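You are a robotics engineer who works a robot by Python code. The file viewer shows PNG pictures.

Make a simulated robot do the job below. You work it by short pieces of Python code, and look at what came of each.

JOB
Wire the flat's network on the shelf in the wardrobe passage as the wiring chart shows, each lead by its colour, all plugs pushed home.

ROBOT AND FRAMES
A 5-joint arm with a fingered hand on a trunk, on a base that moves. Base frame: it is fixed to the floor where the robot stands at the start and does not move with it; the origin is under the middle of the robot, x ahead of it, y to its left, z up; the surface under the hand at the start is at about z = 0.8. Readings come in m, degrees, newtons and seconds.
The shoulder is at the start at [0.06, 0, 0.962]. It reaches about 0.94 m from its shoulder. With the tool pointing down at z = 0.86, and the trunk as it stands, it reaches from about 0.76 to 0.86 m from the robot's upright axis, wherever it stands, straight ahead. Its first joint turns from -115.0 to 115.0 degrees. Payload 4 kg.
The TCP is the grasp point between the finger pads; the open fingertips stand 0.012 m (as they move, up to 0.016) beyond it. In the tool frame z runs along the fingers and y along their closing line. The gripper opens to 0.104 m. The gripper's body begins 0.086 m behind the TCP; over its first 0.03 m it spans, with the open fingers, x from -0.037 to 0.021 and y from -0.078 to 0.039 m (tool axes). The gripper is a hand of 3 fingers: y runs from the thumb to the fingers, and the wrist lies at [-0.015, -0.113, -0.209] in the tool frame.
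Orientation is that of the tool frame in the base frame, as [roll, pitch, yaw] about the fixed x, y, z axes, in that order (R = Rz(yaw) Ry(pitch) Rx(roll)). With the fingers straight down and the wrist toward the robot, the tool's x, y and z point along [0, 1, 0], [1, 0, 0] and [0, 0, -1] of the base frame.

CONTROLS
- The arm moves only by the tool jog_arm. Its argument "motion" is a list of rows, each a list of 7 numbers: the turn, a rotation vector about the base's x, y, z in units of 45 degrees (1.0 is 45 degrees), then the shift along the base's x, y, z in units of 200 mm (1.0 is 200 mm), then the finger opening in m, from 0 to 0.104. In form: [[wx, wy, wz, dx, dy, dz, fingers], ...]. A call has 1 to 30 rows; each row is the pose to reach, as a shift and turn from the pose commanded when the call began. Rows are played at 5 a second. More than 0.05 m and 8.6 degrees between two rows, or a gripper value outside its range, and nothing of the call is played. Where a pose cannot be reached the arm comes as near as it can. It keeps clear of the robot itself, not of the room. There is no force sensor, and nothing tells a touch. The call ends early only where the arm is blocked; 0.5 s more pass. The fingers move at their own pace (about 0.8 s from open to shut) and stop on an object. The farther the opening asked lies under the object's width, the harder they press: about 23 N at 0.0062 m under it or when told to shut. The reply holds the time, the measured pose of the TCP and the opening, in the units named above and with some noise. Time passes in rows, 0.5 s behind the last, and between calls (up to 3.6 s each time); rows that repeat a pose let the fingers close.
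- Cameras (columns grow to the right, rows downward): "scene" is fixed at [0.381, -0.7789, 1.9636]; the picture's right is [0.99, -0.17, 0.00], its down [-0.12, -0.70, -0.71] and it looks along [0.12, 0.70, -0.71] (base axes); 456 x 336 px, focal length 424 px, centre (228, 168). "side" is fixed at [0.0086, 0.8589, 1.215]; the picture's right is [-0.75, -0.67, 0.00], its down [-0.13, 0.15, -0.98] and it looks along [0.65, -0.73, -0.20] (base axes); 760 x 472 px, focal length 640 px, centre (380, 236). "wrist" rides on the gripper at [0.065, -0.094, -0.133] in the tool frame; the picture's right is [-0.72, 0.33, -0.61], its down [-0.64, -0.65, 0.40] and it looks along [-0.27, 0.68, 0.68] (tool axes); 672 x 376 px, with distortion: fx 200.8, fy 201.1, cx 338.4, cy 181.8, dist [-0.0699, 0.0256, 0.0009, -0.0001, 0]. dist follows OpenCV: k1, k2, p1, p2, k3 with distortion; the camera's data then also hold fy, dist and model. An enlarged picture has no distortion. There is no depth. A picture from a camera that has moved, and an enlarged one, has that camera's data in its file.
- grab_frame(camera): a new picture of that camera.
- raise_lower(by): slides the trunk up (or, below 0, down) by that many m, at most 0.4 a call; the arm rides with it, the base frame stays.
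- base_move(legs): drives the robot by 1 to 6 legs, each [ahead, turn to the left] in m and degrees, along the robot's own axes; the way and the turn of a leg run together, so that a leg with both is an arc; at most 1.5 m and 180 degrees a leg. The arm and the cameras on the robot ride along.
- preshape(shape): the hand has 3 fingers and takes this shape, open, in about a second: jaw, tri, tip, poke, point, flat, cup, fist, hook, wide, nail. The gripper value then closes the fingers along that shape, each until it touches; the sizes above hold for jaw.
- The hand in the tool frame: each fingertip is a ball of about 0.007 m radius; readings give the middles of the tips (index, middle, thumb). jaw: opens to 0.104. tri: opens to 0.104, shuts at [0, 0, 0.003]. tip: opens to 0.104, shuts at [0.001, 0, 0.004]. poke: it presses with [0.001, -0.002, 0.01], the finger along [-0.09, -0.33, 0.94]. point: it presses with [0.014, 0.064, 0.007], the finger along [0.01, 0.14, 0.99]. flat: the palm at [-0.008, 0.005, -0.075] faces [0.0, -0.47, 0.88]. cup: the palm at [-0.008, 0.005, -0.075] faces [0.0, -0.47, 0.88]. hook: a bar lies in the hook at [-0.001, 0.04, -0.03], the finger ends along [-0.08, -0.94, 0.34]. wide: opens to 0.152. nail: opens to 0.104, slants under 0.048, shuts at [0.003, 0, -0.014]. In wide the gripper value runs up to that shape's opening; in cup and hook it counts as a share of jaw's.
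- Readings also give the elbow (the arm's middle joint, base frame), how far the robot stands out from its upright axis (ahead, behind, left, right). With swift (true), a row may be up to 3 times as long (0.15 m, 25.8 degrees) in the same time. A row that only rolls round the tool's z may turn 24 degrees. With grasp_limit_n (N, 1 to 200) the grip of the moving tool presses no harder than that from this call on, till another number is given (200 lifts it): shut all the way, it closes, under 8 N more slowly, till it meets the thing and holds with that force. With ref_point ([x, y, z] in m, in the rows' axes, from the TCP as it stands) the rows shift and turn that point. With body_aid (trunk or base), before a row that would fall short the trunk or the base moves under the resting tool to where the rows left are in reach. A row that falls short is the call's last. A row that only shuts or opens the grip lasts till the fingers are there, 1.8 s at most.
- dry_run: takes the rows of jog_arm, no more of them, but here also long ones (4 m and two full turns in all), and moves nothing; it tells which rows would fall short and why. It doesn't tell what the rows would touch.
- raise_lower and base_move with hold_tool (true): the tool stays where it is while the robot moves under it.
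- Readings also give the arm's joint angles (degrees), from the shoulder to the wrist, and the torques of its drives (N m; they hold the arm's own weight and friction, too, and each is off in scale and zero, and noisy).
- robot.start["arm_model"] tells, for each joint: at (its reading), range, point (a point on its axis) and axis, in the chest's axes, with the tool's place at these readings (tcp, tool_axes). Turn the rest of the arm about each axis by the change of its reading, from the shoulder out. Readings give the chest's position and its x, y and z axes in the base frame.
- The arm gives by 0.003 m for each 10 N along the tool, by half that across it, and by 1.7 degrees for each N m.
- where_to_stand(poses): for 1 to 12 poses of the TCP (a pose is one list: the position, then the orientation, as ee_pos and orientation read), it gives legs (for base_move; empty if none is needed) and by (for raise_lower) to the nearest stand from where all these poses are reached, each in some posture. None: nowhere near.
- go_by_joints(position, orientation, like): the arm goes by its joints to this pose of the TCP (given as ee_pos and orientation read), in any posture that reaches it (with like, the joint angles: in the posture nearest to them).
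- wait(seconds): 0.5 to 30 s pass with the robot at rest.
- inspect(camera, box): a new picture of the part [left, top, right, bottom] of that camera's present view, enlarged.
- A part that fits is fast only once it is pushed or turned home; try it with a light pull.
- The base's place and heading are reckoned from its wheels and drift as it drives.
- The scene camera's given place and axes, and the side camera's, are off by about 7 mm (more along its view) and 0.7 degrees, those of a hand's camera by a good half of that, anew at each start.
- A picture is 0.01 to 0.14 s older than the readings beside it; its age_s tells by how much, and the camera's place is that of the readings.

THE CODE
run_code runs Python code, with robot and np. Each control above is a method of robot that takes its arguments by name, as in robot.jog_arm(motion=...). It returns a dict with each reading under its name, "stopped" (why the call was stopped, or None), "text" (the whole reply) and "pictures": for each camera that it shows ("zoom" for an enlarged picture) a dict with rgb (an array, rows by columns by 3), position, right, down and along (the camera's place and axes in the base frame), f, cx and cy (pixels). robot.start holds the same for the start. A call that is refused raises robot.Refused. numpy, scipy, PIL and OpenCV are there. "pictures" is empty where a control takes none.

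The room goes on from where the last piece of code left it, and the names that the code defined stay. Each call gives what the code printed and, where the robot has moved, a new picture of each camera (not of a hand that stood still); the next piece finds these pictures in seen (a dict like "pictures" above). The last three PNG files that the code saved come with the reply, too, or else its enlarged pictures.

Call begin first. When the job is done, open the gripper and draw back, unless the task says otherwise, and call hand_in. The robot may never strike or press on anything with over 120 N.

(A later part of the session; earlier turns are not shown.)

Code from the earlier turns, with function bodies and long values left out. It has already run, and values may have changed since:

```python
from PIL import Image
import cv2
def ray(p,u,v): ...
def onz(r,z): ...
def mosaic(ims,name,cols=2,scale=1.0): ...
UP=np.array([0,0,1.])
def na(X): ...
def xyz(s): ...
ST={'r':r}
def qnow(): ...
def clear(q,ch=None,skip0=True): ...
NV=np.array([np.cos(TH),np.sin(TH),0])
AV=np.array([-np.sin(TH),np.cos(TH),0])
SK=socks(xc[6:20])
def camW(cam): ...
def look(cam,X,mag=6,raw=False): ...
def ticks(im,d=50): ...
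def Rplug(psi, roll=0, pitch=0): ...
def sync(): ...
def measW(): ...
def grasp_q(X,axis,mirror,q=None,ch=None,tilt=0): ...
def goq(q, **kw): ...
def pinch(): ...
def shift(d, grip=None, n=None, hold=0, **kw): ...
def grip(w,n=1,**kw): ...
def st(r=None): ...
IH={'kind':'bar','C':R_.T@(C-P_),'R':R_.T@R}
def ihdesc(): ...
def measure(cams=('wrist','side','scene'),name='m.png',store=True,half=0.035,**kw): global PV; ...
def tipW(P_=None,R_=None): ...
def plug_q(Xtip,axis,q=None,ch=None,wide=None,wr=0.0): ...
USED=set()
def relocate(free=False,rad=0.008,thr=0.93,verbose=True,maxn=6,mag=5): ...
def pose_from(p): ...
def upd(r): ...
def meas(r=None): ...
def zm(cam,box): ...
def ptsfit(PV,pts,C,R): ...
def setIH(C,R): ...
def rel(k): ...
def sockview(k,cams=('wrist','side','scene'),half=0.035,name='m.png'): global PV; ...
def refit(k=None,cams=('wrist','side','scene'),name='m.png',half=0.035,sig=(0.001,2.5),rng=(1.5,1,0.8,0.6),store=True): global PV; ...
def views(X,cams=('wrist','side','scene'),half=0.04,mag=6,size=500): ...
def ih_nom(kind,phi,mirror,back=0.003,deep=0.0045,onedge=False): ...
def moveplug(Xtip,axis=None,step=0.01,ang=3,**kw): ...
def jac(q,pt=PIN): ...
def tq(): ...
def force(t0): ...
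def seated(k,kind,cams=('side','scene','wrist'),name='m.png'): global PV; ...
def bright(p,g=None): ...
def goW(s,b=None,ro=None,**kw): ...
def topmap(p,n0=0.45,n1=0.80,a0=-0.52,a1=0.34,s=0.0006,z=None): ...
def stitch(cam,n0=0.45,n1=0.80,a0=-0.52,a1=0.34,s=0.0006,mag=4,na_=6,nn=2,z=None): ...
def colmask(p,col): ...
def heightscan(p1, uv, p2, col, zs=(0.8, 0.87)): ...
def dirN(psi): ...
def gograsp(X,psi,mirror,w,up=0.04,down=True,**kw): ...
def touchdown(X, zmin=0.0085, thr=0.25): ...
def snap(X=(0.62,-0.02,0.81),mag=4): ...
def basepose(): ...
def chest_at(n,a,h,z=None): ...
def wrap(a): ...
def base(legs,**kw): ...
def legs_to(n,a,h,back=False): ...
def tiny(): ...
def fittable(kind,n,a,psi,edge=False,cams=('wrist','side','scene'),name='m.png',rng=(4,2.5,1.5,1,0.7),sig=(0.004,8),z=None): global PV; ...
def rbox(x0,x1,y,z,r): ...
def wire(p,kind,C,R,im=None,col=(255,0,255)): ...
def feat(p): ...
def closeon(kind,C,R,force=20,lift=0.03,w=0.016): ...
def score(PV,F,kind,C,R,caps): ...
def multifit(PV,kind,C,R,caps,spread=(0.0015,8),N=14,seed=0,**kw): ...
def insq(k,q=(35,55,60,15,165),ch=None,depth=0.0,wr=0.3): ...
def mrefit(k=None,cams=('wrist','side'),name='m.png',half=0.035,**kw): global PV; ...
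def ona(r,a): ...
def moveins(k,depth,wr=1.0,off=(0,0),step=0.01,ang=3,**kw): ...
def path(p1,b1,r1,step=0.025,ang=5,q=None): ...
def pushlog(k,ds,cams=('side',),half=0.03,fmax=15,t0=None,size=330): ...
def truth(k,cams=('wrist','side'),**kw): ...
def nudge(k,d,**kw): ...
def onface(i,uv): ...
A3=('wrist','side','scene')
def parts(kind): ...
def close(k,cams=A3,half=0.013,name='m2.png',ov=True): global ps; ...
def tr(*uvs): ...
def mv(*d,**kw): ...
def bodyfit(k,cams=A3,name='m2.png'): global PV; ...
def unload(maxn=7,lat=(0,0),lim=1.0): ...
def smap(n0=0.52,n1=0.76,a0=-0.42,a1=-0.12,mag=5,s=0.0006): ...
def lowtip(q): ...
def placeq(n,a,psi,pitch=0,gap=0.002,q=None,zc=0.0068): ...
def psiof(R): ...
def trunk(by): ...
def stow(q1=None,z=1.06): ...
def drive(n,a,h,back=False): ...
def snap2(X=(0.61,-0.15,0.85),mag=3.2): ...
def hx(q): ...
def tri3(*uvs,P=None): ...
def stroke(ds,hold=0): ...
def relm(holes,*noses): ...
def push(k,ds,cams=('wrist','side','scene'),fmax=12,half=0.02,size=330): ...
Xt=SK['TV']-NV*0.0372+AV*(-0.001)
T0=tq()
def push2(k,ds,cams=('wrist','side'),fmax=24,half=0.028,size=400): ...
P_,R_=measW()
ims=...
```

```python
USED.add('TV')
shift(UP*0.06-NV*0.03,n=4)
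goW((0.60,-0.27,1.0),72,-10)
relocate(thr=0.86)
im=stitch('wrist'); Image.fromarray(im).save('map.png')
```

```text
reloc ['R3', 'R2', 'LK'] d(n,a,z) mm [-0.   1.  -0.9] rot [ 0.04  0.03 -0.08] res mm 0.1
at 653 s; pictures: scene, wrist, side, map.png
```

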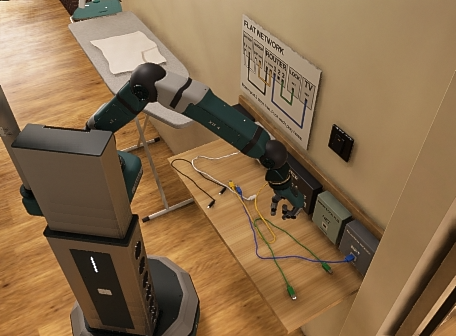

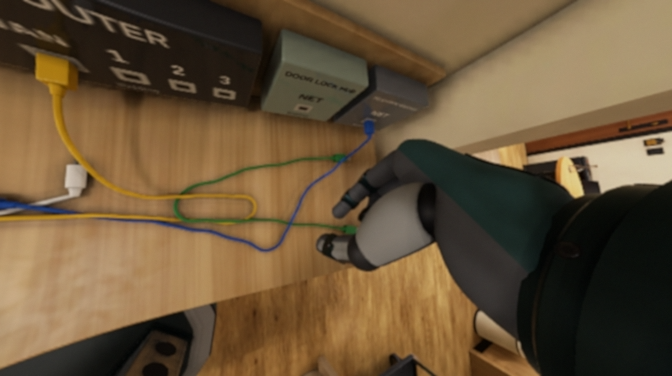

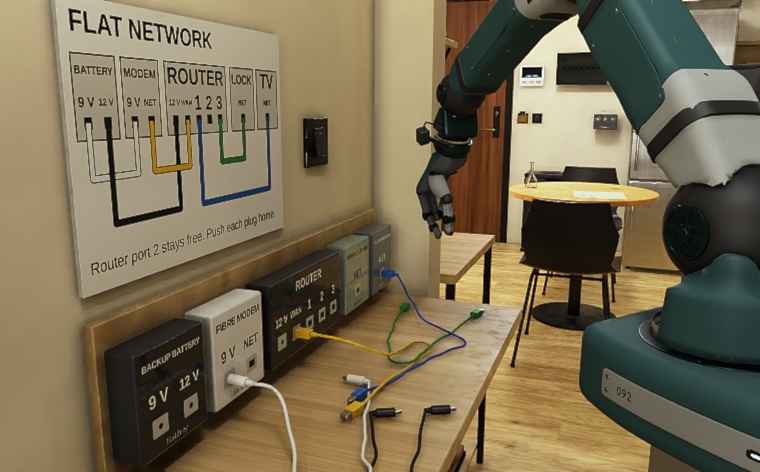

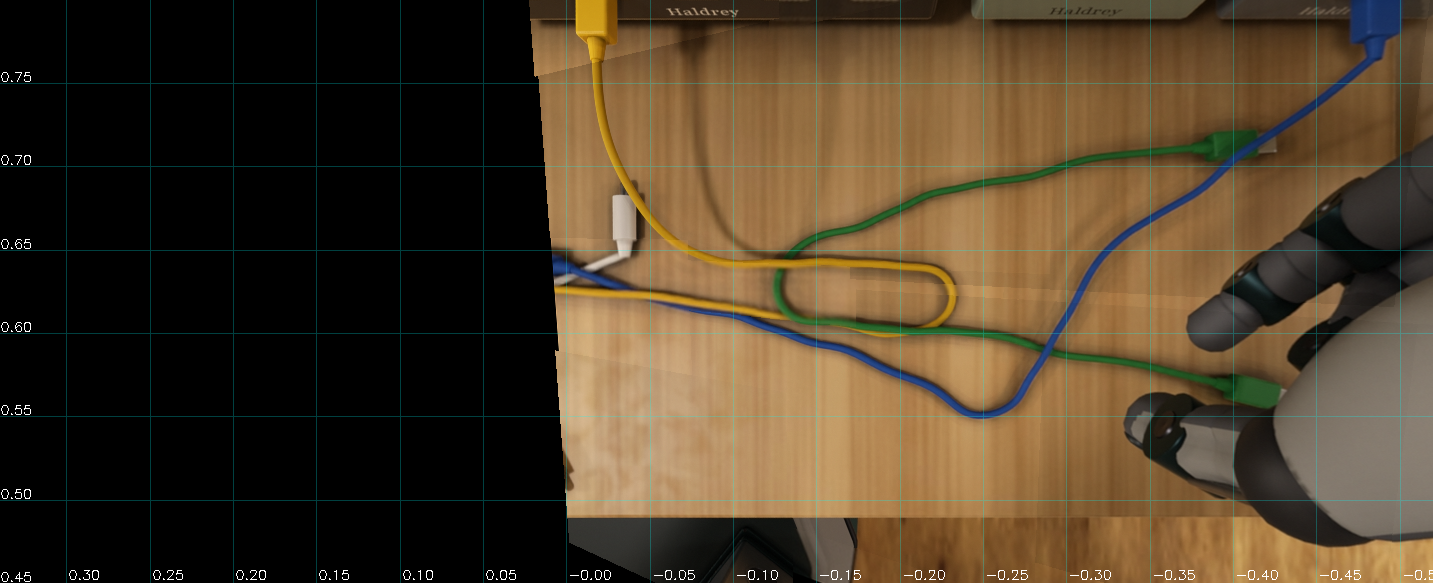

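```python
goW((0.60,-0.05,0.98),60,0)
X=xyz((0.632,0.075,0.8075))
q,phi,e=grasp_q(X+UP*0.06,dirN(84),False,(65,30,130,-20,5)); print(q,phi,e,clear(q))
goq(q,grip=0.022); sync(); relocate(thr=0.86)
CY,RY=fittable('net',0.631,0.056,84,False,name='m2.png')
im=stitch('wrist',n0=0.56,n1=0.72,a0=-0.08,a1=0.14,s=0.0002,mag=5,na_=3,nn=2); Image.fromarray(im).save('map.png')
```

```text
[ 65.6983  22.8187 139.2728 -19.3853 -10.3858] -6.239761269317372 5.81133312732327e-13 (np.float64(0.0882), 'h4', 'dev')
reloc ['B12', 'MN'] d(n,a,z) mm [ 0.6  0.2 -0.6] rot [-0.11 -0.04  0.04] res mm 0.04
n,a,z [0.6331 0.0555 0.805 ] psi 77.3 pitch -0.7 roll -2.8
at 657 s; pictures: scene, wrist, side, m2.png, map.png
```

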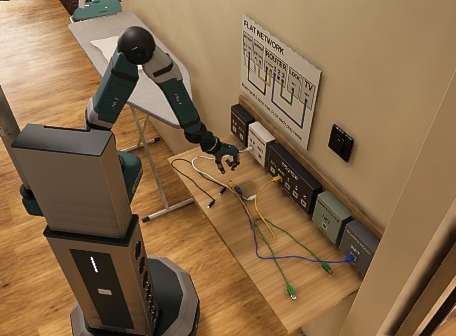

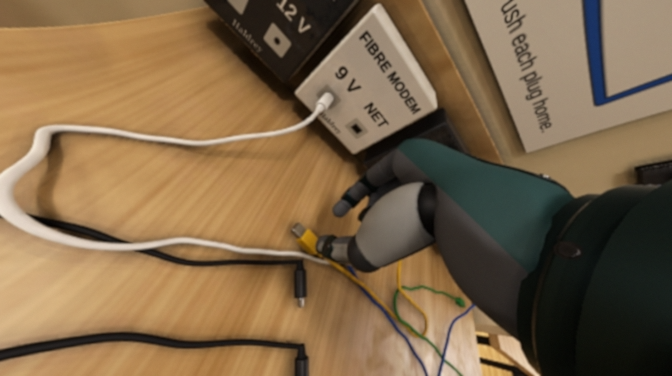

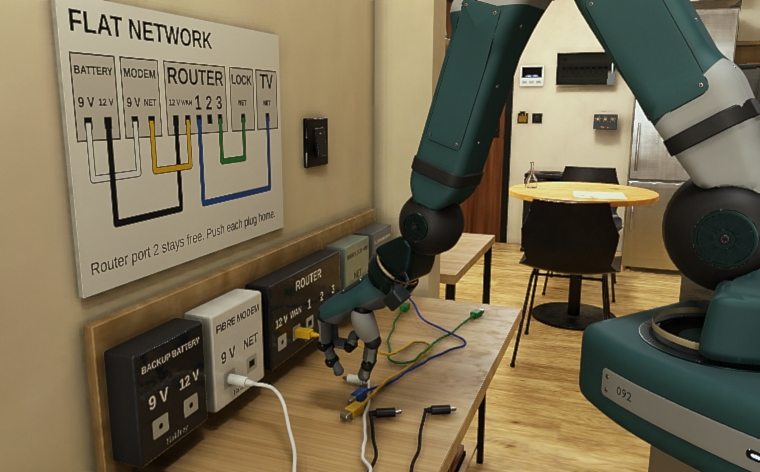

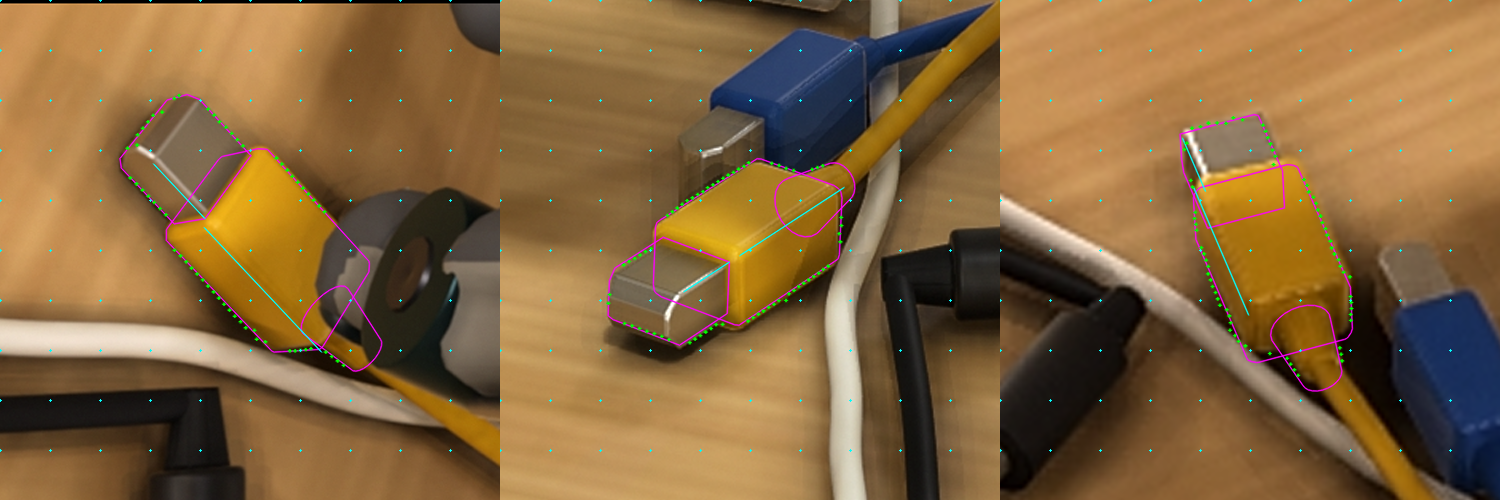

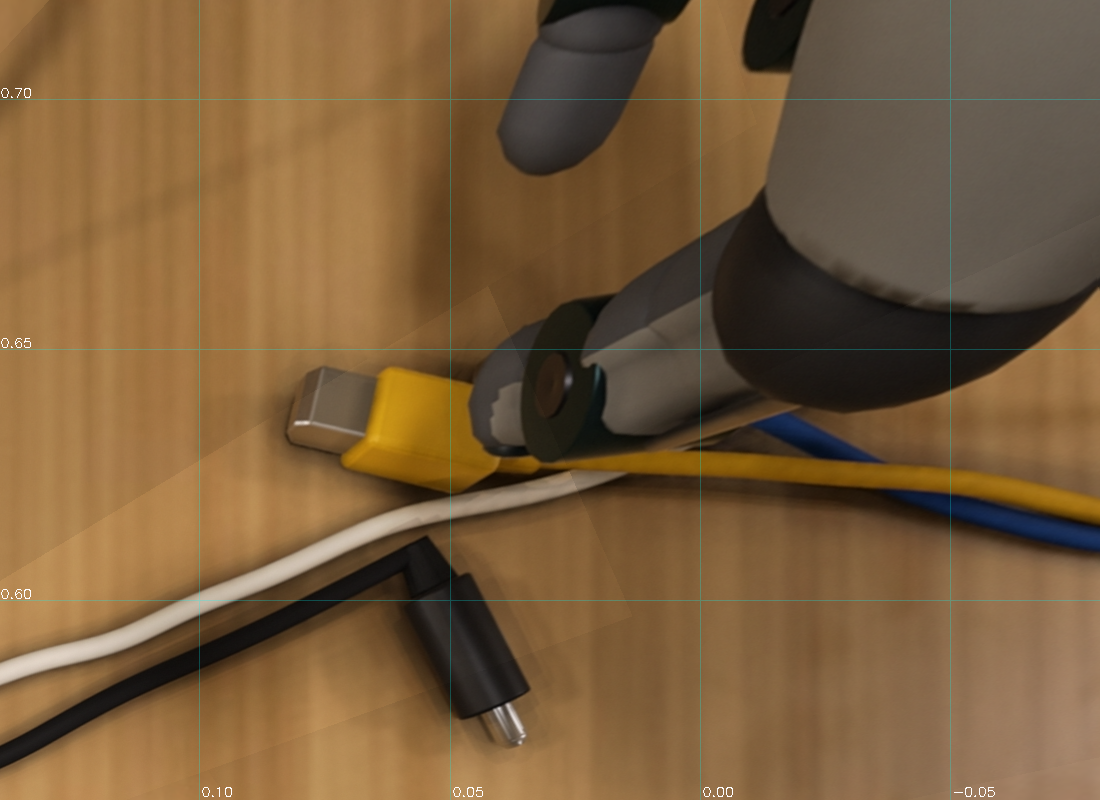

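```python
psi=psiof(RY); X=CY+dirN(psi)*0.021+dirN(psi-90)*0.0005; X[2]=0.8075
gograsp(X,psi,False,0.018,up=0.03)
def down(X,zmin=0.8072,fz=-3.0,n=6):
    global T0
    e=X-pinch(); e[2]=0.8115-pinch()[2]; shift(e,n=3)
    T0=np.mean([tq()]+[(upd(robot.wait(seconds=0.5)),tq())[1] for i in range(1)],0); sync()
    for i in range(n):
        e=X-pinch(); e[2]=0; shift(-UP*0.0012+0.5*e); F=force(T0); print(np.round(na(pinch()),4),np.round(F,1))
        if (F[2]<fz and pinch()[2]<0.8098) or F[2]<2*fz or pinch()[2]<zmin: break
down(X); print(na(X))
mosaic(views(X,A3,0.03),'m.png',3)
```

```text
q [ 66.4  35.1 136.  -28.1  -2.6] phi -1.5 err 0.00 (np.float64(0.0354), 'h1', 'shelf')
[0.6381 0.0773 0.8105] [ 0.3 -0.2 -0. ]
[0.6373 0.075  0.8094] [ 0.2 -0.4 -0.2]
[0.6394 0.0758 0.8075] [ 0.9  0.4 -1.3]
[0.6396 0.0757 0.8072] [-0.9 -0.  -0.4]
[0.638  0.0753 0.8066] [-1.9 -0.3 -1. ]
[0.6382 0.0759 0.8075]
at 663 s; pictures: scene, wrist, side, m.png
```

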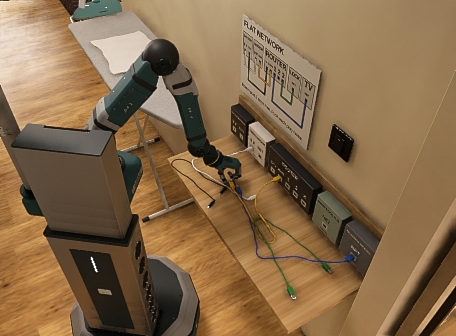

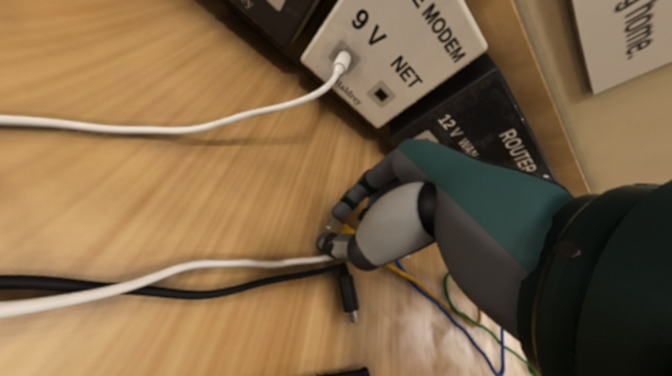

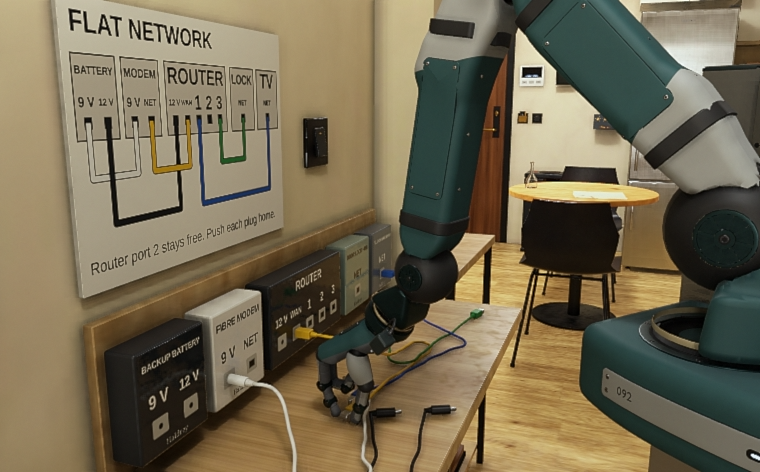

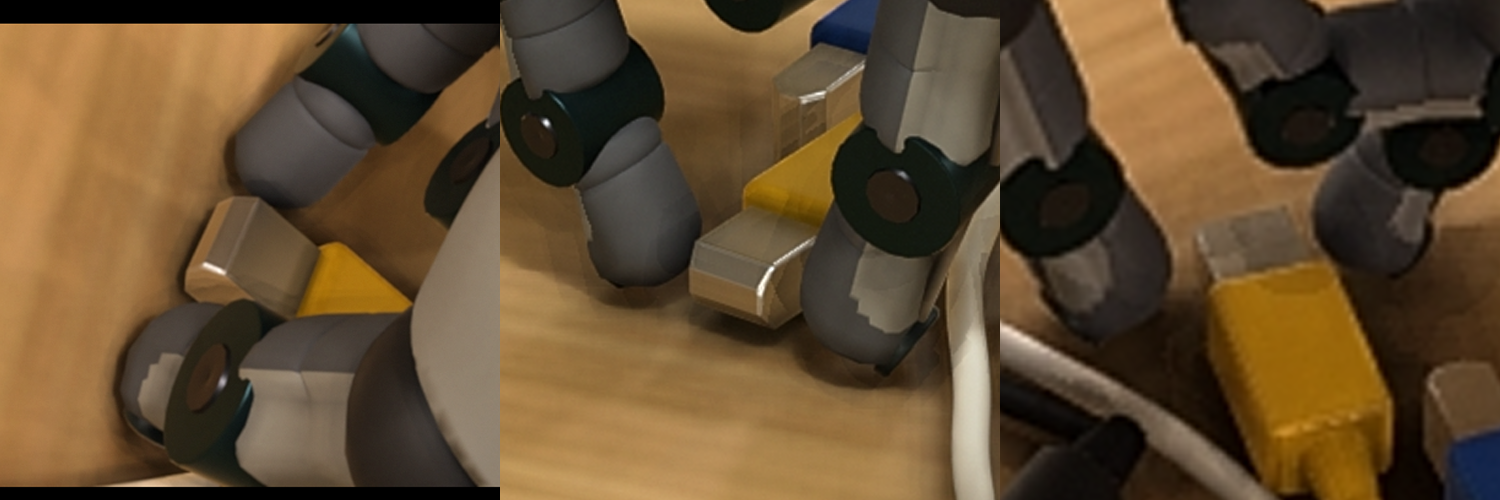

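```python
closeon('net',CY,RY,force=10,lift=0.025,w=0.014)
refit(); 
for n_,a_,psi_ in [(0.685,0.075,0),(0.685,0.075,-8),(0.675,0.085,0),(0.69,0.07,-15)]:
    try: placeq(n_,a_,psi_,q=(65,40,100,50,80))
    except Exception as e: print(e)
```

```text
n,a,z [0.6331 0.0555 0.805 ] psi 77.3 pitch -0.7 roll -2.8 | in hand: C [-20.3  -0.5   6.7] phi -2.4 skew -0.1
pinch [0.6381 0.0754 0.8066] w 0.0116 tips [[0.4, 9.7, 2.4], [-0.3, -12.2, 1.7]] tq [-0.13 -9.77 -2.68 -0.67  0.02] 
pinch [0.6371 0.0769 0.83  ] w 0.0115 tips [[0.4, 9.7, 2.4], [-0.3, -12.2, 1.7]] tq [-0.31 -8.85 -3.8  -0.75  0.  ] 
n,a,z [0.6336 0.0581 0.8264] psi 77.3 pitch 1.9 roll -1.0 | in hand: C [-19.    0.8   8.6] phi 0.3 skew -0.0
place q [ 68.   43.2 102.8  33.8  73.8] beta 90 drop mm 9.4 y incl 37 err 0.00 (np.float64(0.0063), 'h8', 'dev')
place q [ 68.2  42.6 104.   33.2  81.6] beta 90 drop mm 9.4 y incl 37 err 0.00 (np.float64(0.0067), 'h8', 'dev')
place q [ 67.2  41.9 105.6  32.3  74.6] beta 90 drop mm 9.4 y incl 37 err 0.00 (np.float64(0.0092), 'h8', 'dev')
place q [ 68.7  42.8 103.7  33.4  88.1] beta 90 drop mm 9.4 y incl 37 err 0.00 (np.float64(0.0063), 'h8', 'dev')
at 666 s; pictures: scene, wrist, side, m.png
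```

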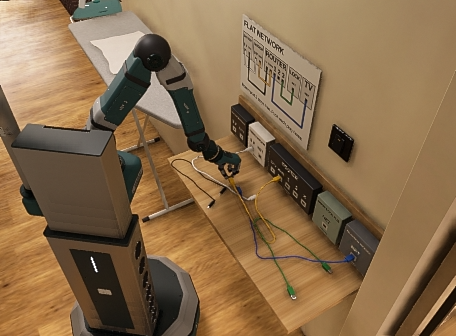

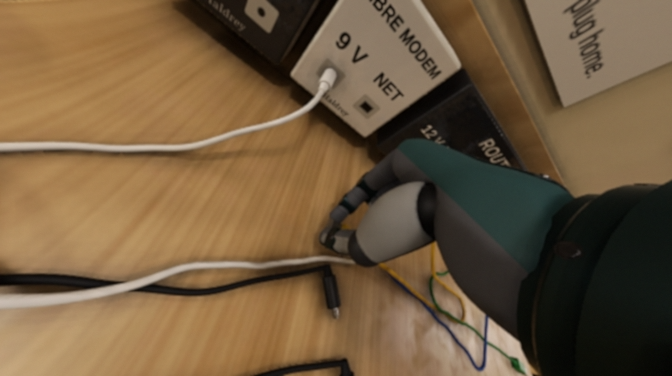

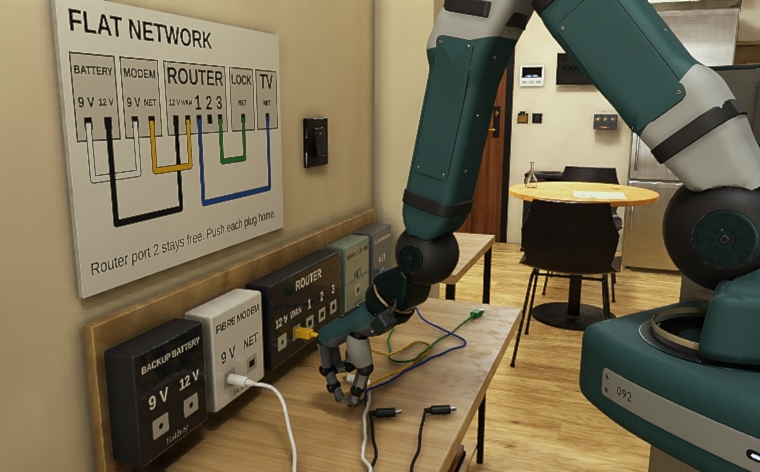

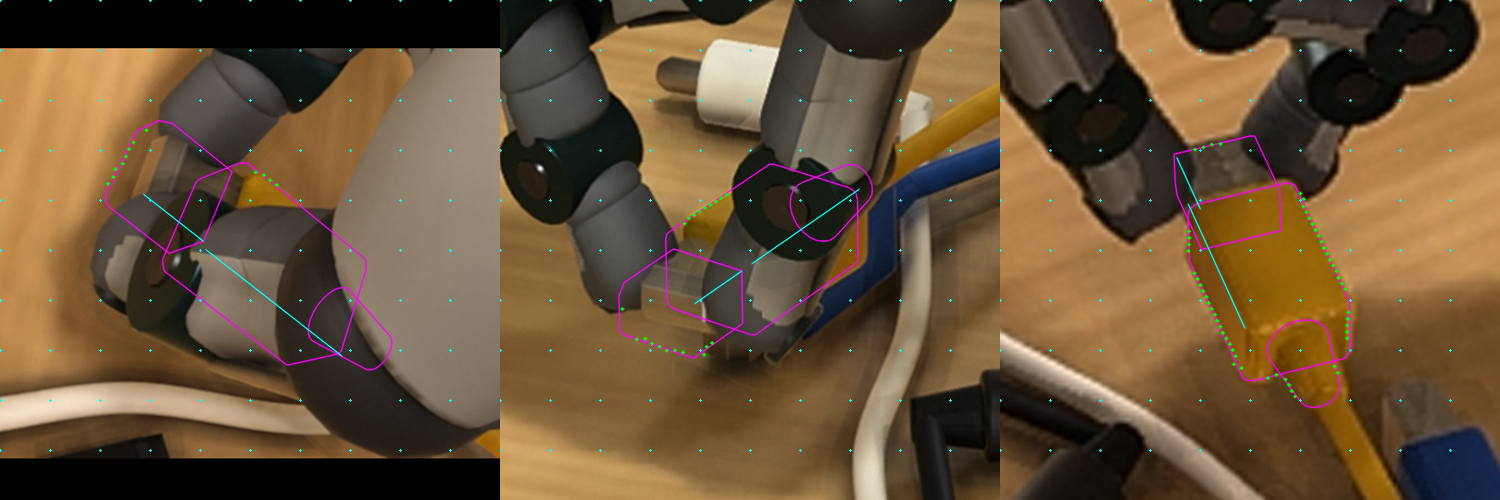

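```python
ih0=dict(IH); IH['C']=np.array([-0.0215,0,0.0062]); 
q,Xt,ax=placeq(0.675,0.08,-3,q=(65,40,100,50,80))
shift(UP*0.02+NV*0.02,n=3)
q2,e=plug_q(Xt+UP*0.035-NV*0.01,ax,q); goq(q2,step=0.008,ang=4); sync(); st()
ims=[p['rgb'] for p in views(xyz((0.675,0.07,0.83)),('side','scene','wrist'),0.06,size=500)]
mosaic(ims,'m.png',3)
```

```text
place q [ 67.7  42.1 105.2  32.5  77.1] beta 90 drop mm 11.8 y incl 37 err 0.00 (np.float64(0.0085), 'h8', 'dev')
pinch [0.6861 0.0766 0.8536] w 0.0115 tips [[0.4, 9.7, 2.4], [-0.3, -12.2, 1.7]] tq [  0.21 -11.45  -5.83  -0.1    0.02]
at 672 s; pictures: scene, wrist, side, m.png
```

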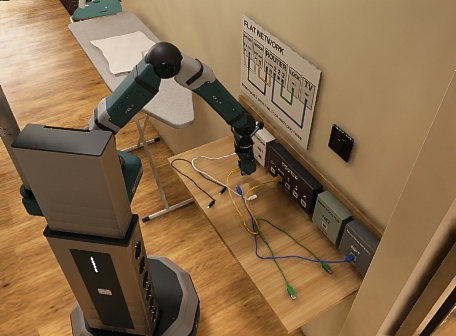

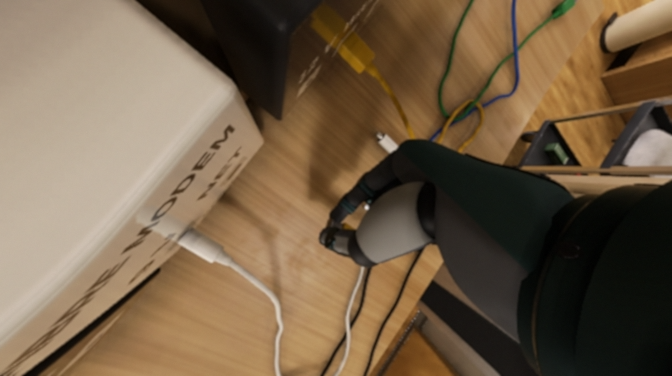

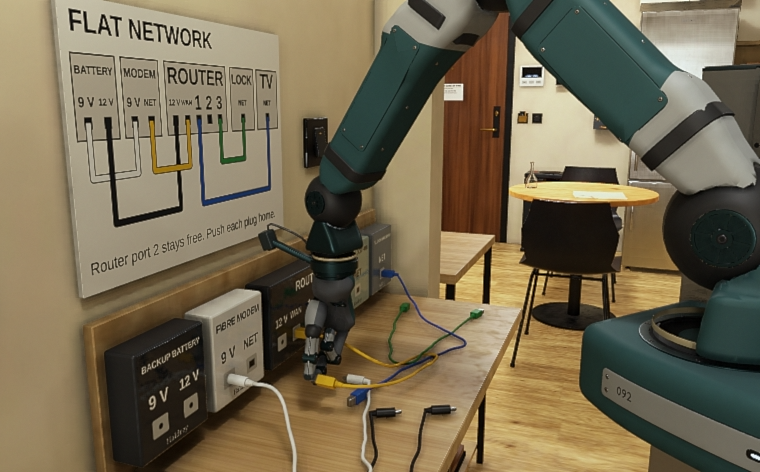

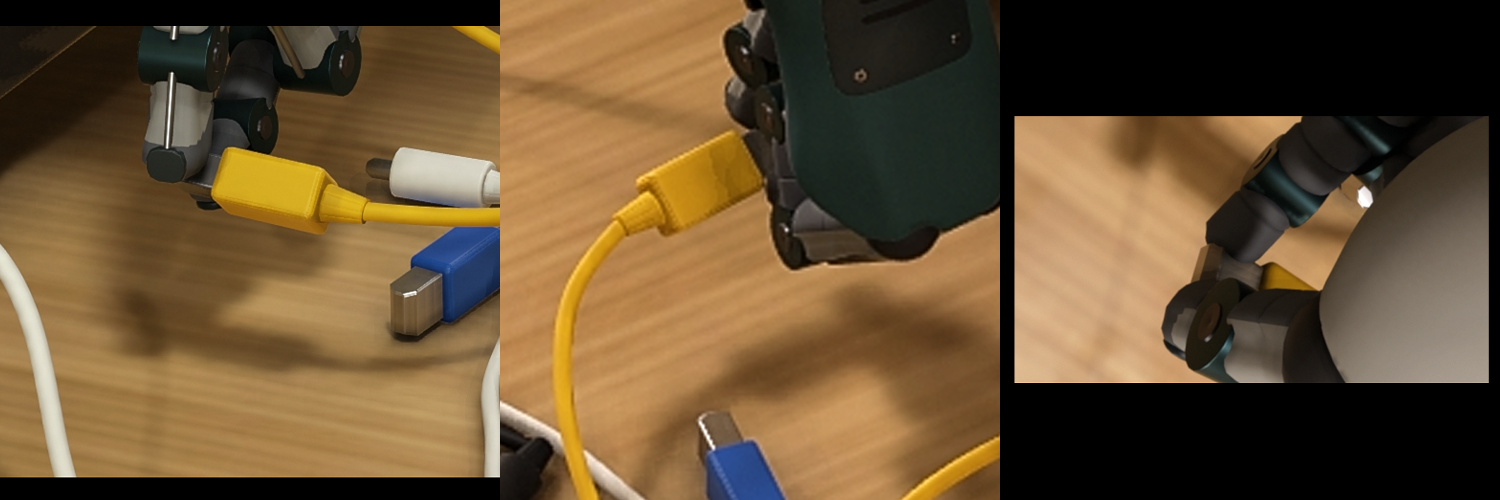

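```python
q,Xt,ax=placeq(0.676,0.072,-18,gap=0.001)
q2,e=plug_q(Xt+UP*0.012,ax,q); goq(q2,step=0.008,ang=4); sync()
q2,e=plug_q(Xt,ax,q); goq(q2,step=0.005,ang=4); sync(); st()
ims=[p['rgb'] for p in views(xyz((0.675,0.07,0.81)),('side','scene'),0.06,size=450)]
grip(0.024,6)
ims+=[p['rgb'] for p in views(xyz((0.675,0.07,0.81)),('side','scene'),0.06,size=450)]
mosaic(ims,'m.png',4)
```

```text
place q [ 68.7  41.5 106.9  31.6  91. ] beta 90 drop mm 10.8 y incl 37 err 0.00 (np.float64(0.0093), 'h8', 'dev')
pinch [0.6952 0.0643 0.817 ] w 0.0115 tips [[0.4, 9.7, 2.4], [0.7, -11.6, 2.2]] tq [ -0.43 -12.3   -5.74  -0.22  -0.02]
at 681 s; pictures: scene, wrist, side, m.png
```

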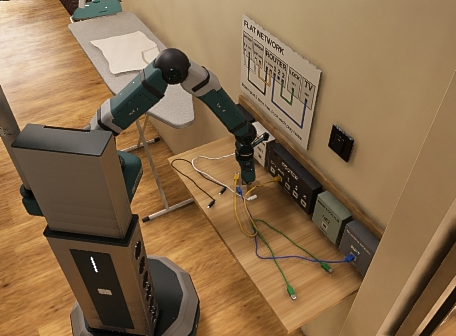

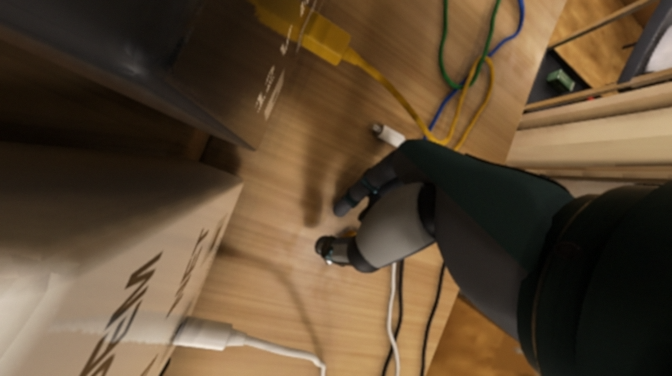

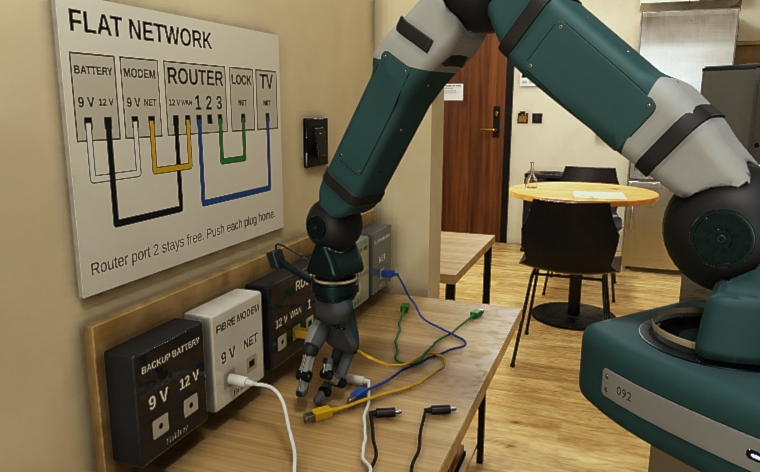

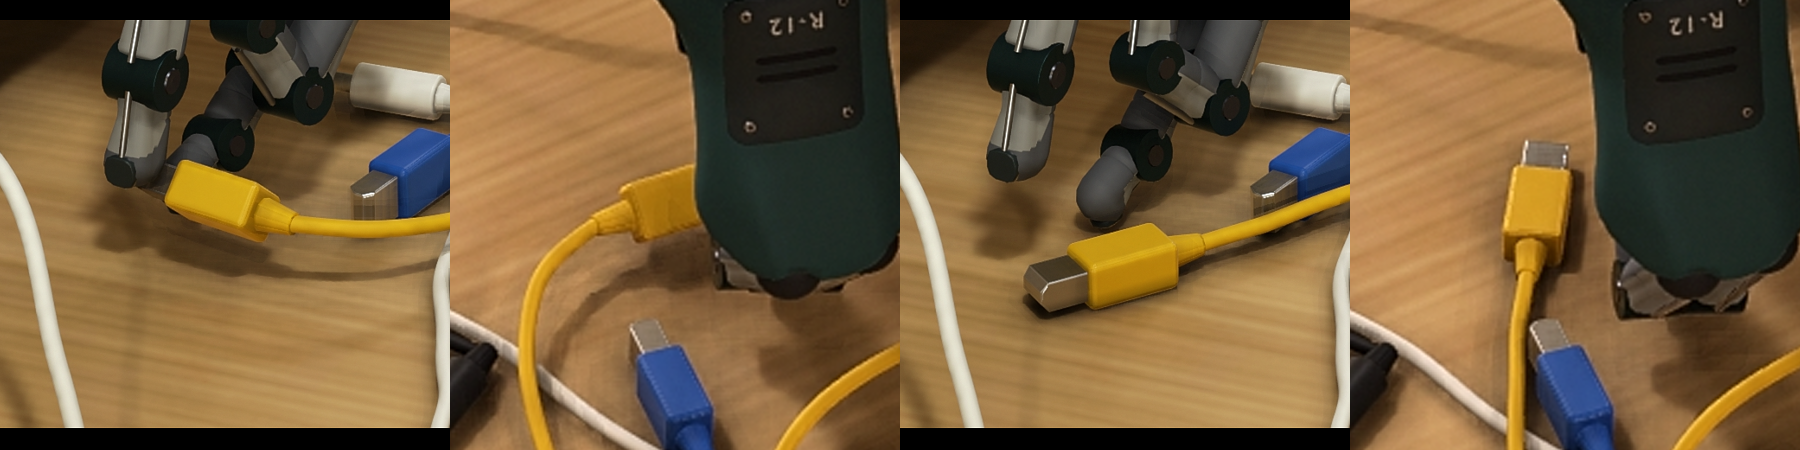

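```python
shift(UP*0.04-NV*0.02,n=4)
goW((0.63,0.08,0.93),62,10)
relocate(thr=0.86)
CY,RY=fittable('net',0.672,0.09,52,False,name='m2.png')
goW((0.60,0.04,1.0),75,-20)
im=stitch('wrist'); Image.fromarray(im).save('map.png')
print({k:v for k,v in ST['r'].items() if k not in('pictures','text')})
```

```text
reloc ['B12', 'MN', 'B9', 'R12'] d(n,a,z) mm [-0.5  0.7 -0.2] rot [ 0.11  0.05 -0.02] res mm 0.06
n,a,z [0.6701 0.0812 0.8047] psi 53.3 pitch -0.7 roll -1.0
{'stopped': None, 't': 688.2, 'ee_pos': [0.5555, 0.249, 1.0], 'orientation': [-156.9, 4.9, 109.4], 'width': 0.0221, 'shape': 'tip', 'fingertips': [[0.0, 0.0195, 0.0044], [-0.0089, -0.0041, -0.0466], [0.0002, -0.0199, 0.003]], 'joint angles': [71.1, 8.5, 0.0, 122.2, 0.0, 34.5, -19.9], 'joint torques': [0.22, -7.36, -0.17, -7.94, 0.04, -0.33, 0.04], 'elbow': [0.2395, 0.246, 1.4412], "joints allow a turn about the tool's z of": [0.0, 0.0], 'trunk travel left (down, up)': [-0.624, 0.366], 'robot x, y, heading': [0.1304, 0.1875, 71.1], 'stands out': [0.286, 0.286, 0.326, 0.448], 'chest position': [0.1329, 0.1896, 1.1102], 'chest axes': [[0.3228, 0.9465, -0.0001], [-0.9465, 0.3228, 0.0002], [0.0002, 0.0, 1.0]]}
at 688 s; pictures: scene, wrist, side, m2.png, map.png
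```

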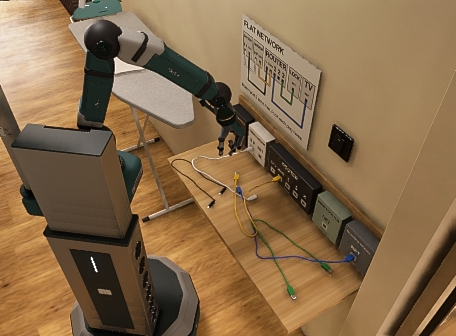

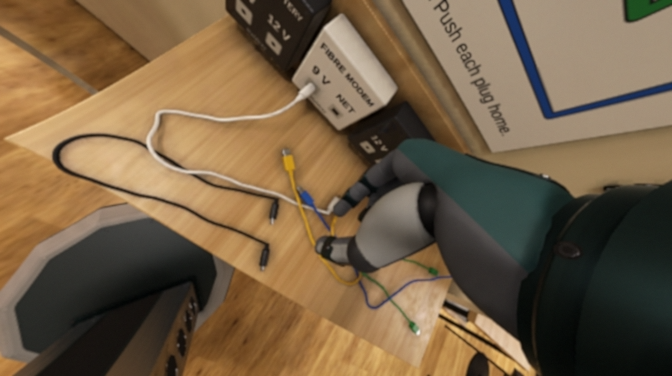

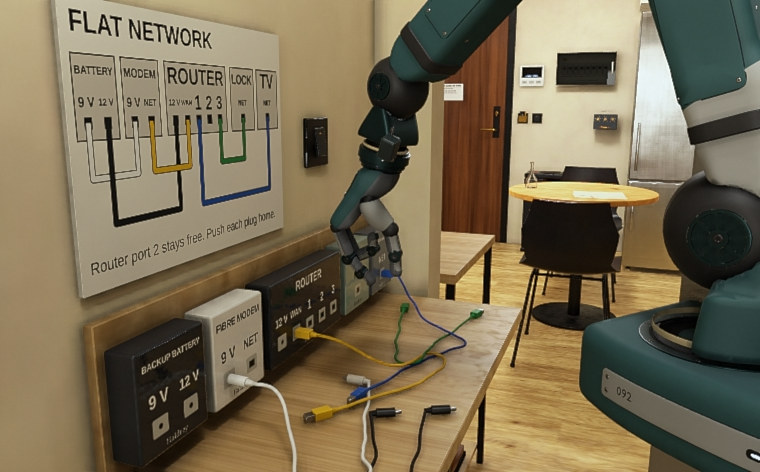

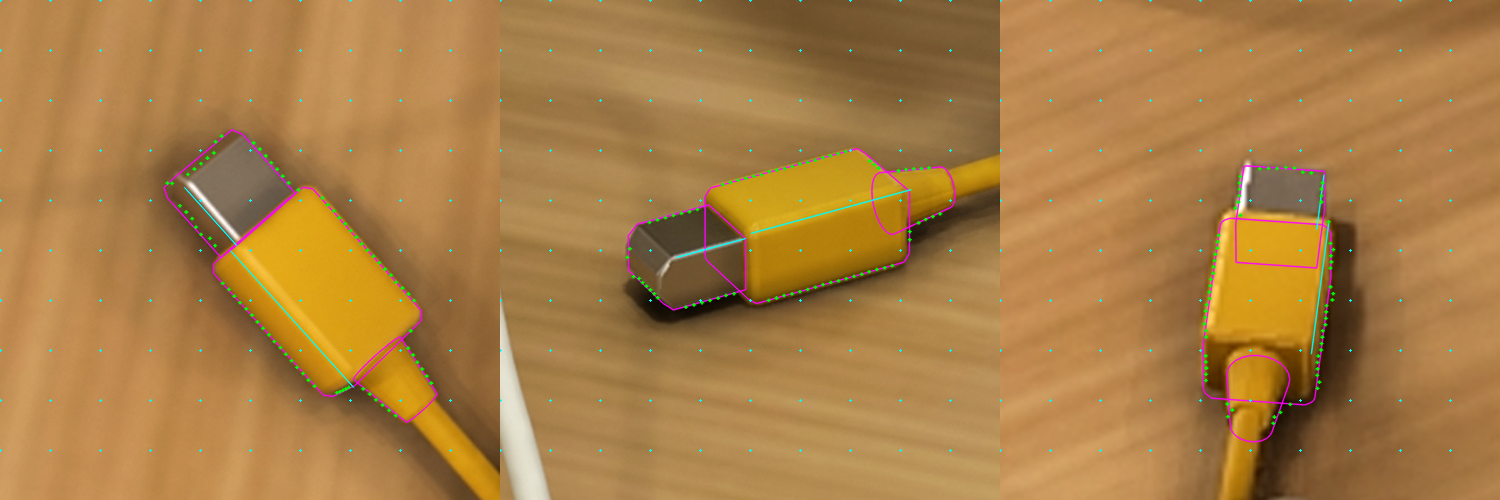

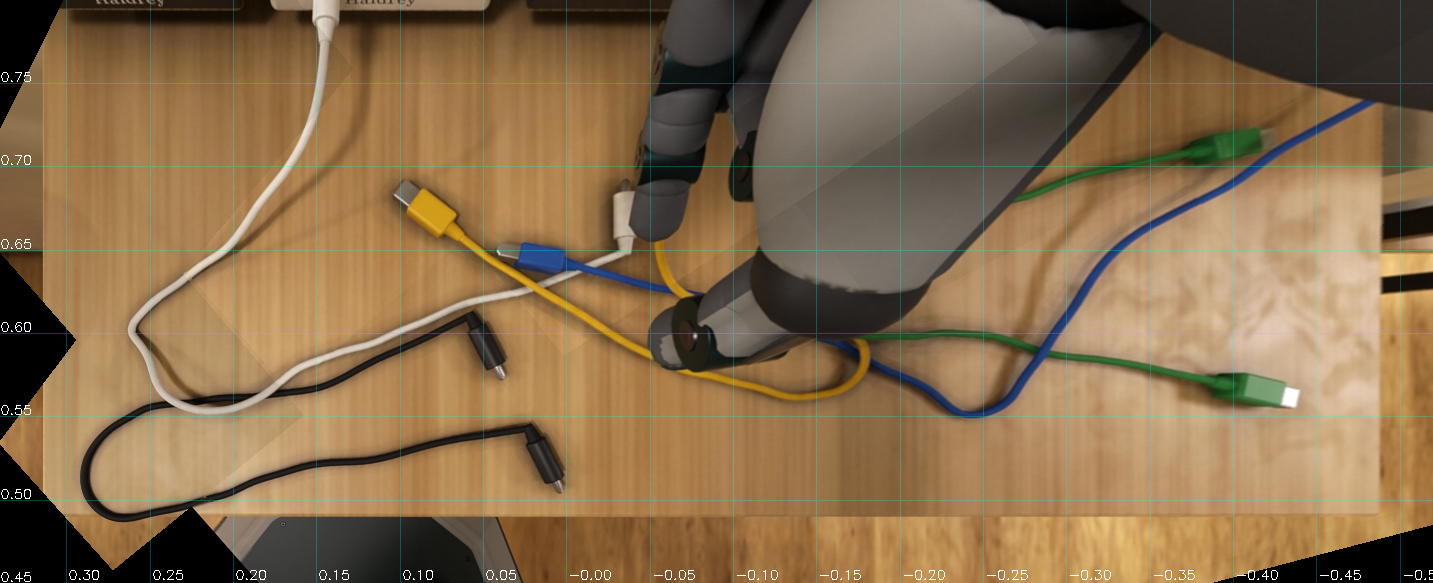

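```python
p=look('scene',xyz((0.5,0.75,0.0)),3); im=np.asarray(p['rgb']).copy(); im=cv2.resize(im,None,fx=2,fy=2); Image.fromarray(ticks(im)).save('m.png'); pS=p
for uv in [(144,220),(170,210),(110,155),(157,141)]:
    print(uv,np.round(na(onz(ray(camW('scene'),*uv),0.012)),3))
Xp=CY-dirN(53.3)*0.003; Xp[2]=0.808
for n,a in[(-0.075,-0.085),(-0.07,-0.06)]:
    ch=chest_at(n,a,71); q,phi,e=grasp_q(Xp,dirN(53.3),False,(65,50,90,0,60),ch); print('pick',n,a,q.round(0),round(phi,1),round(e,2),clear(q,ch))
    ih_nom('net',phi,False,deep=0.0065)
    for b in (0.64,0.67,0.70,0.73):
        n2,a2=n+b*np.cos(np.radians(71)),a+b*np.sin(np.radians(71)); ch2=chest_at(n2,a2,68)
        q,eu,e=insq('MN',(105,60,60,10,60),ch2,0.013,1.0); print('    MN',b,round(n2,3),round(a2,3),q.round(0),eu,round(e,2),clear(q,ch2),'foot',round(np.hypot(0.44-n2,0.71-a2),3))
```

```text
(144, 220) [0.431 0.711 0.012]
(170, 210) [0.594 0.703 0.012]
(110, 155) [0.444 1.348 0.012]
(157, 141) [0.777 1.321 0.012]
pick -0.075 -0.085 [ 66.  62.  85. -21.  57.] 42.8 0.0 (np.float64(0.0183), 'h3', 'shelf')
    MN 0.64 0.133 0.52 [110.  61.  76. -11.  60.] [ 2.  -1.9  3.7] 0.26 (np.float64(0.0324), 'h1', 'dev') foot 0.361
    MN 0.67 0.143 0.548 [112.  62.  72.  -9.  60.] [ 1.6 -1.6  2.4] 3.45 (np.float64(0.0305), 'h1', 'dev') foot 0.338
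    MN 0.7 0.153 0.577 [112.  64.  69.  -7.  65.] [ 4.9 -4.7 -1.1] 29.79 (np.float64(0.0154), 'h1', 'dev') foot 0.316
    MN 0.73 0.163 0.605 [112.  66.  67.  -6.  86.] [ 19.3 -13.3 -15.8] 48.91 (np.float64(0.0084), 'h2', 'dev') foot 0.296
pick -0.07 -0.06 [ 68.  61.  86. -19.  54.] 39.5 0.0 (np.float64(0.0207), 'h3', 'shelf')
    MN 0.64 0.138 0.545 [112.  63.  70.  -5.  57.] [ 2.1 -2.1  3.7] 0.26 (np.float64(0.0308), 'h1', 'dev') foot 0.344
    MN 0.67 0.148 0.573 [112.  65.  66.  -3.  61.] [ 4.1 -4.1  1.3] 24.62 (np.float64(0.0158), 'h1', 'dev') foot 0.322
    MN 0.7 0.158 0.602 [112.  67.  64.  -2.  78.] [ 14.7 -11.5 -10.6] 46.85 (np.float64(0.0085), 'h1', 'dev') foot 0.302
    MN 0.73 0.168 0.63 [112.  69.  57.  13. 108.] [ 39.  -10.3 -36.9] 52.9 (np.float64(-0.0052), 'h2', 'dev') foot 0.284
at 688 s; pictures: m.png
```

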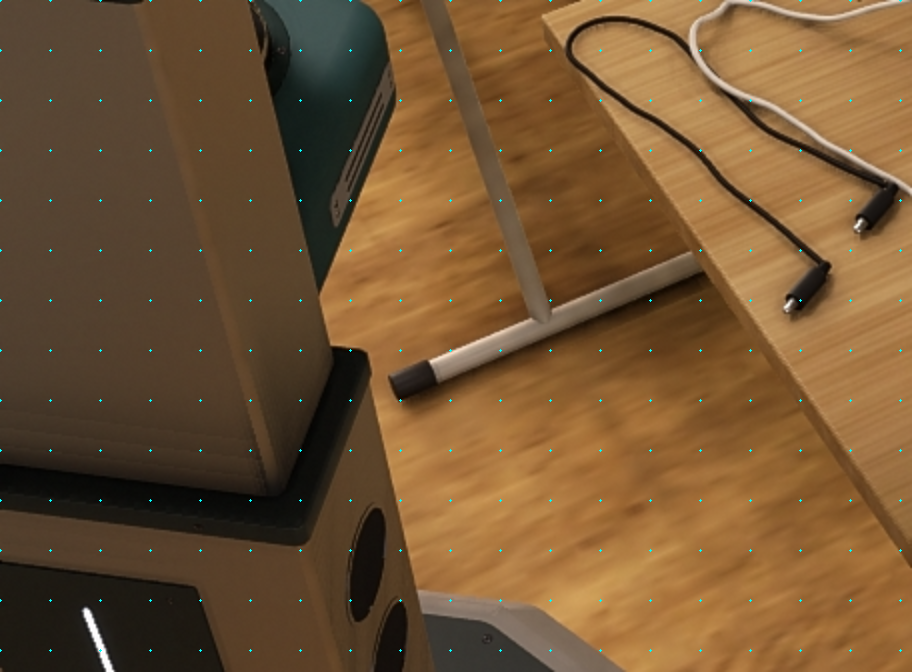

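```python
for a in (-0.11,-0.125,-0.14):
    ch=chest_at(-0.07,a,82); q,phi,e=grasp_q(Xp,dirN(53.3),False,(65,50,90,0,60),ch); print('pick',a,q.round(0),round(phi,1),round(e,2),clear(q,ch))
stow(70)
drive(-0.07,-0.125,82,back=True)
goW((0.63,0.05,0.93),45,45)
relocate(thr=0.86,free=True,rad=0.02,mag=3.5); relocate(thr=0.86); print(basepose(),qnow())
CY,RY=fittable('net',0.670,0.081,53,False,name='m2.png')
```

```text
pick -0.11 [ 75.  64.  83. -24.  60.] 46.1 0.0 (np.float64(0.016), 'h3', 'shelf')
pick -0.125 [ 74.  65.  83. -26.  62.] 48.5 0.0 (np.float64(0.0142), 'h3', 'shelf')
pick -0.14 [ 73.  66.  83. -29.  64.] 51.2 0.0 (np.float64(0.0121), 'h3', 'shelf')
[[ 0.   -6.52]
 [-0.36  0.  ]
 [ 0.   36.96]]
base [-0.077 -0.128 80.769] dt 4.8  []
reloc ['MN', 'R12', 'B12', 'B9'] d(n,a,z) mm [2.6 7.  0.6] rot [-0.07 -0.04  0.82] res mm 0.03
reloc ['MN', 'R12', 'B12', 'B9'] d(n,a,z) mm [-0.  -0.  -0.1] rot [0.   0.   0.01] res mm 0.03
[-0.0716 -0.1323 81.573 ] [73.8 44.9 88.5  1.4 45. ]
n,a,z [0.6702 0.0803 0.8042] psi 52.2 pitch -0.0 roll 0.5
at 699 s; pictures: scene, wrist, side, m2.png
```

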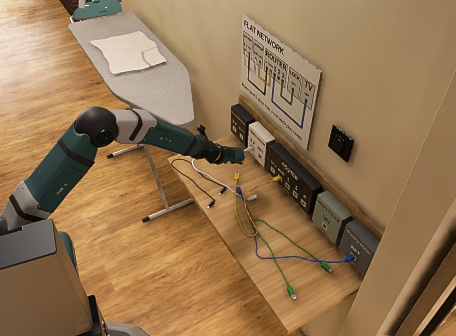

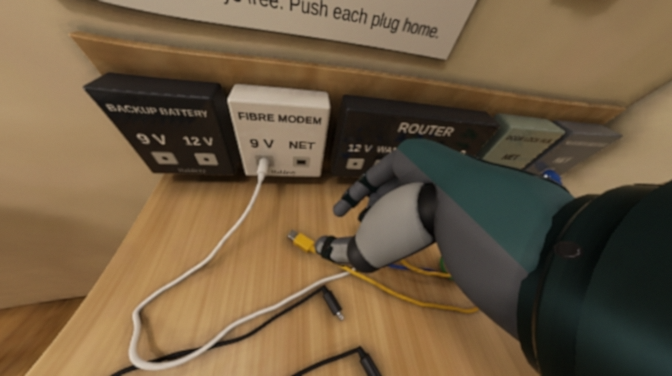

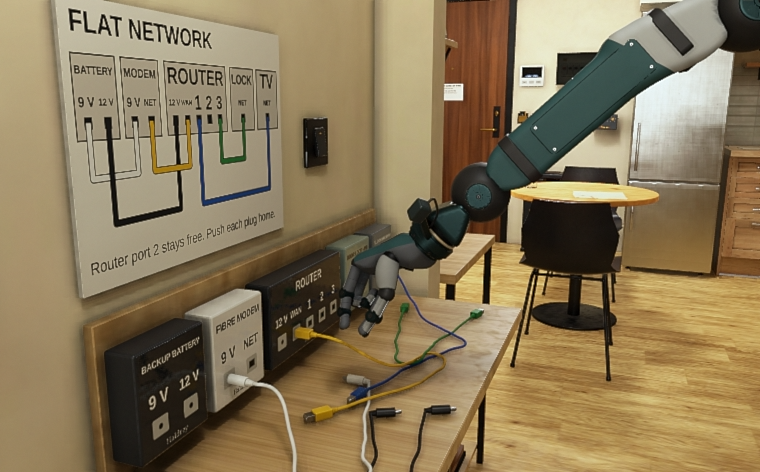

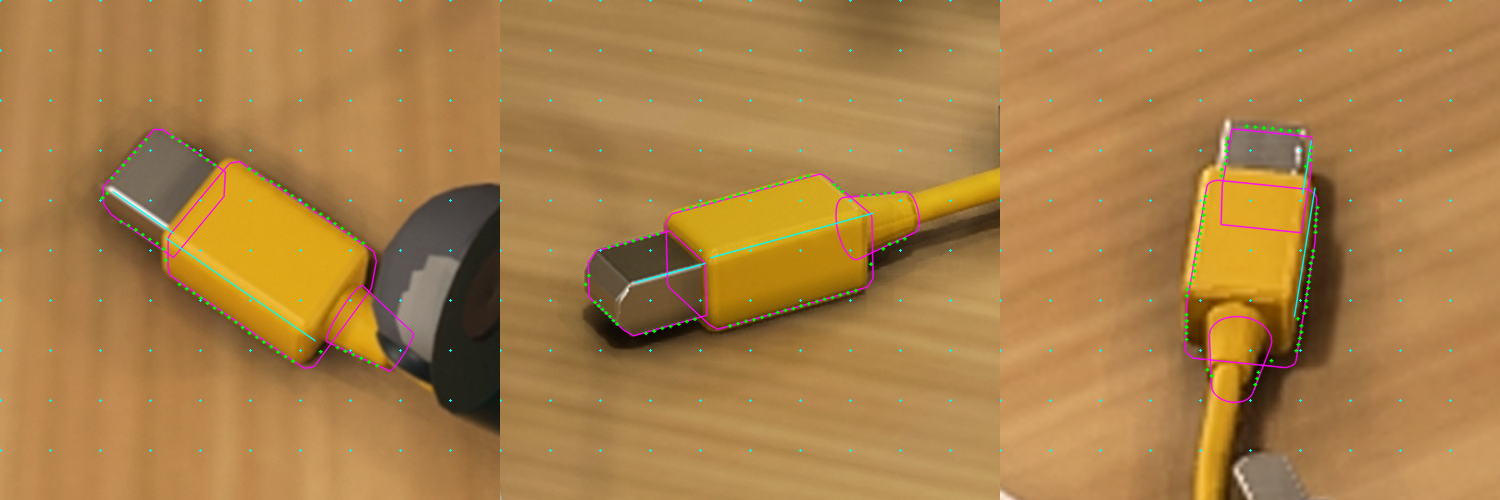

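```python
CY=xyz((0.6702,0.081,0.8048)); psi=53.5; RY=Rplug(psi)
X=CY-dirN(psi)*0.004; X[2]=0.8075
gograsp(X,psi,False,0.026)
relocate(thr=0.86)
down(X); print(na(X))
mosaic(views(X,A3,0.04),'m.png',3)
```

```text
q [ 73.   65.4  82.4 -26.1  62.3] phi 48.9 err 0.00 (np.float64(0.0142), 'h3', 'shelf')
reloc ['MN', 'R12', 'B12', 'R1', 'B9', 'R2'] d(n,a,z) mm [-1.4  0.2  1.1] rot [ 0.   -0.03 -0.14] res mm 0.1
[0.6672 0.077  0.8106] [-1.8 -0.3  0.9]
[0.6669 0.078  0.8114] [ 0.5  0.  -0.4]
[0.6682 0.0789 0.809 ] [-4.6 -0.7  1.7]
[0.6664 0.0773 0.808 ] [-3.7 -1.4 -1.5]
[0.669  0.0771 0.8079] [-2.7  0.9 -3.5]
[0.6678 0.0778 0.8075]
at 705 s; pictures: scene, wrist, side, m.png
```

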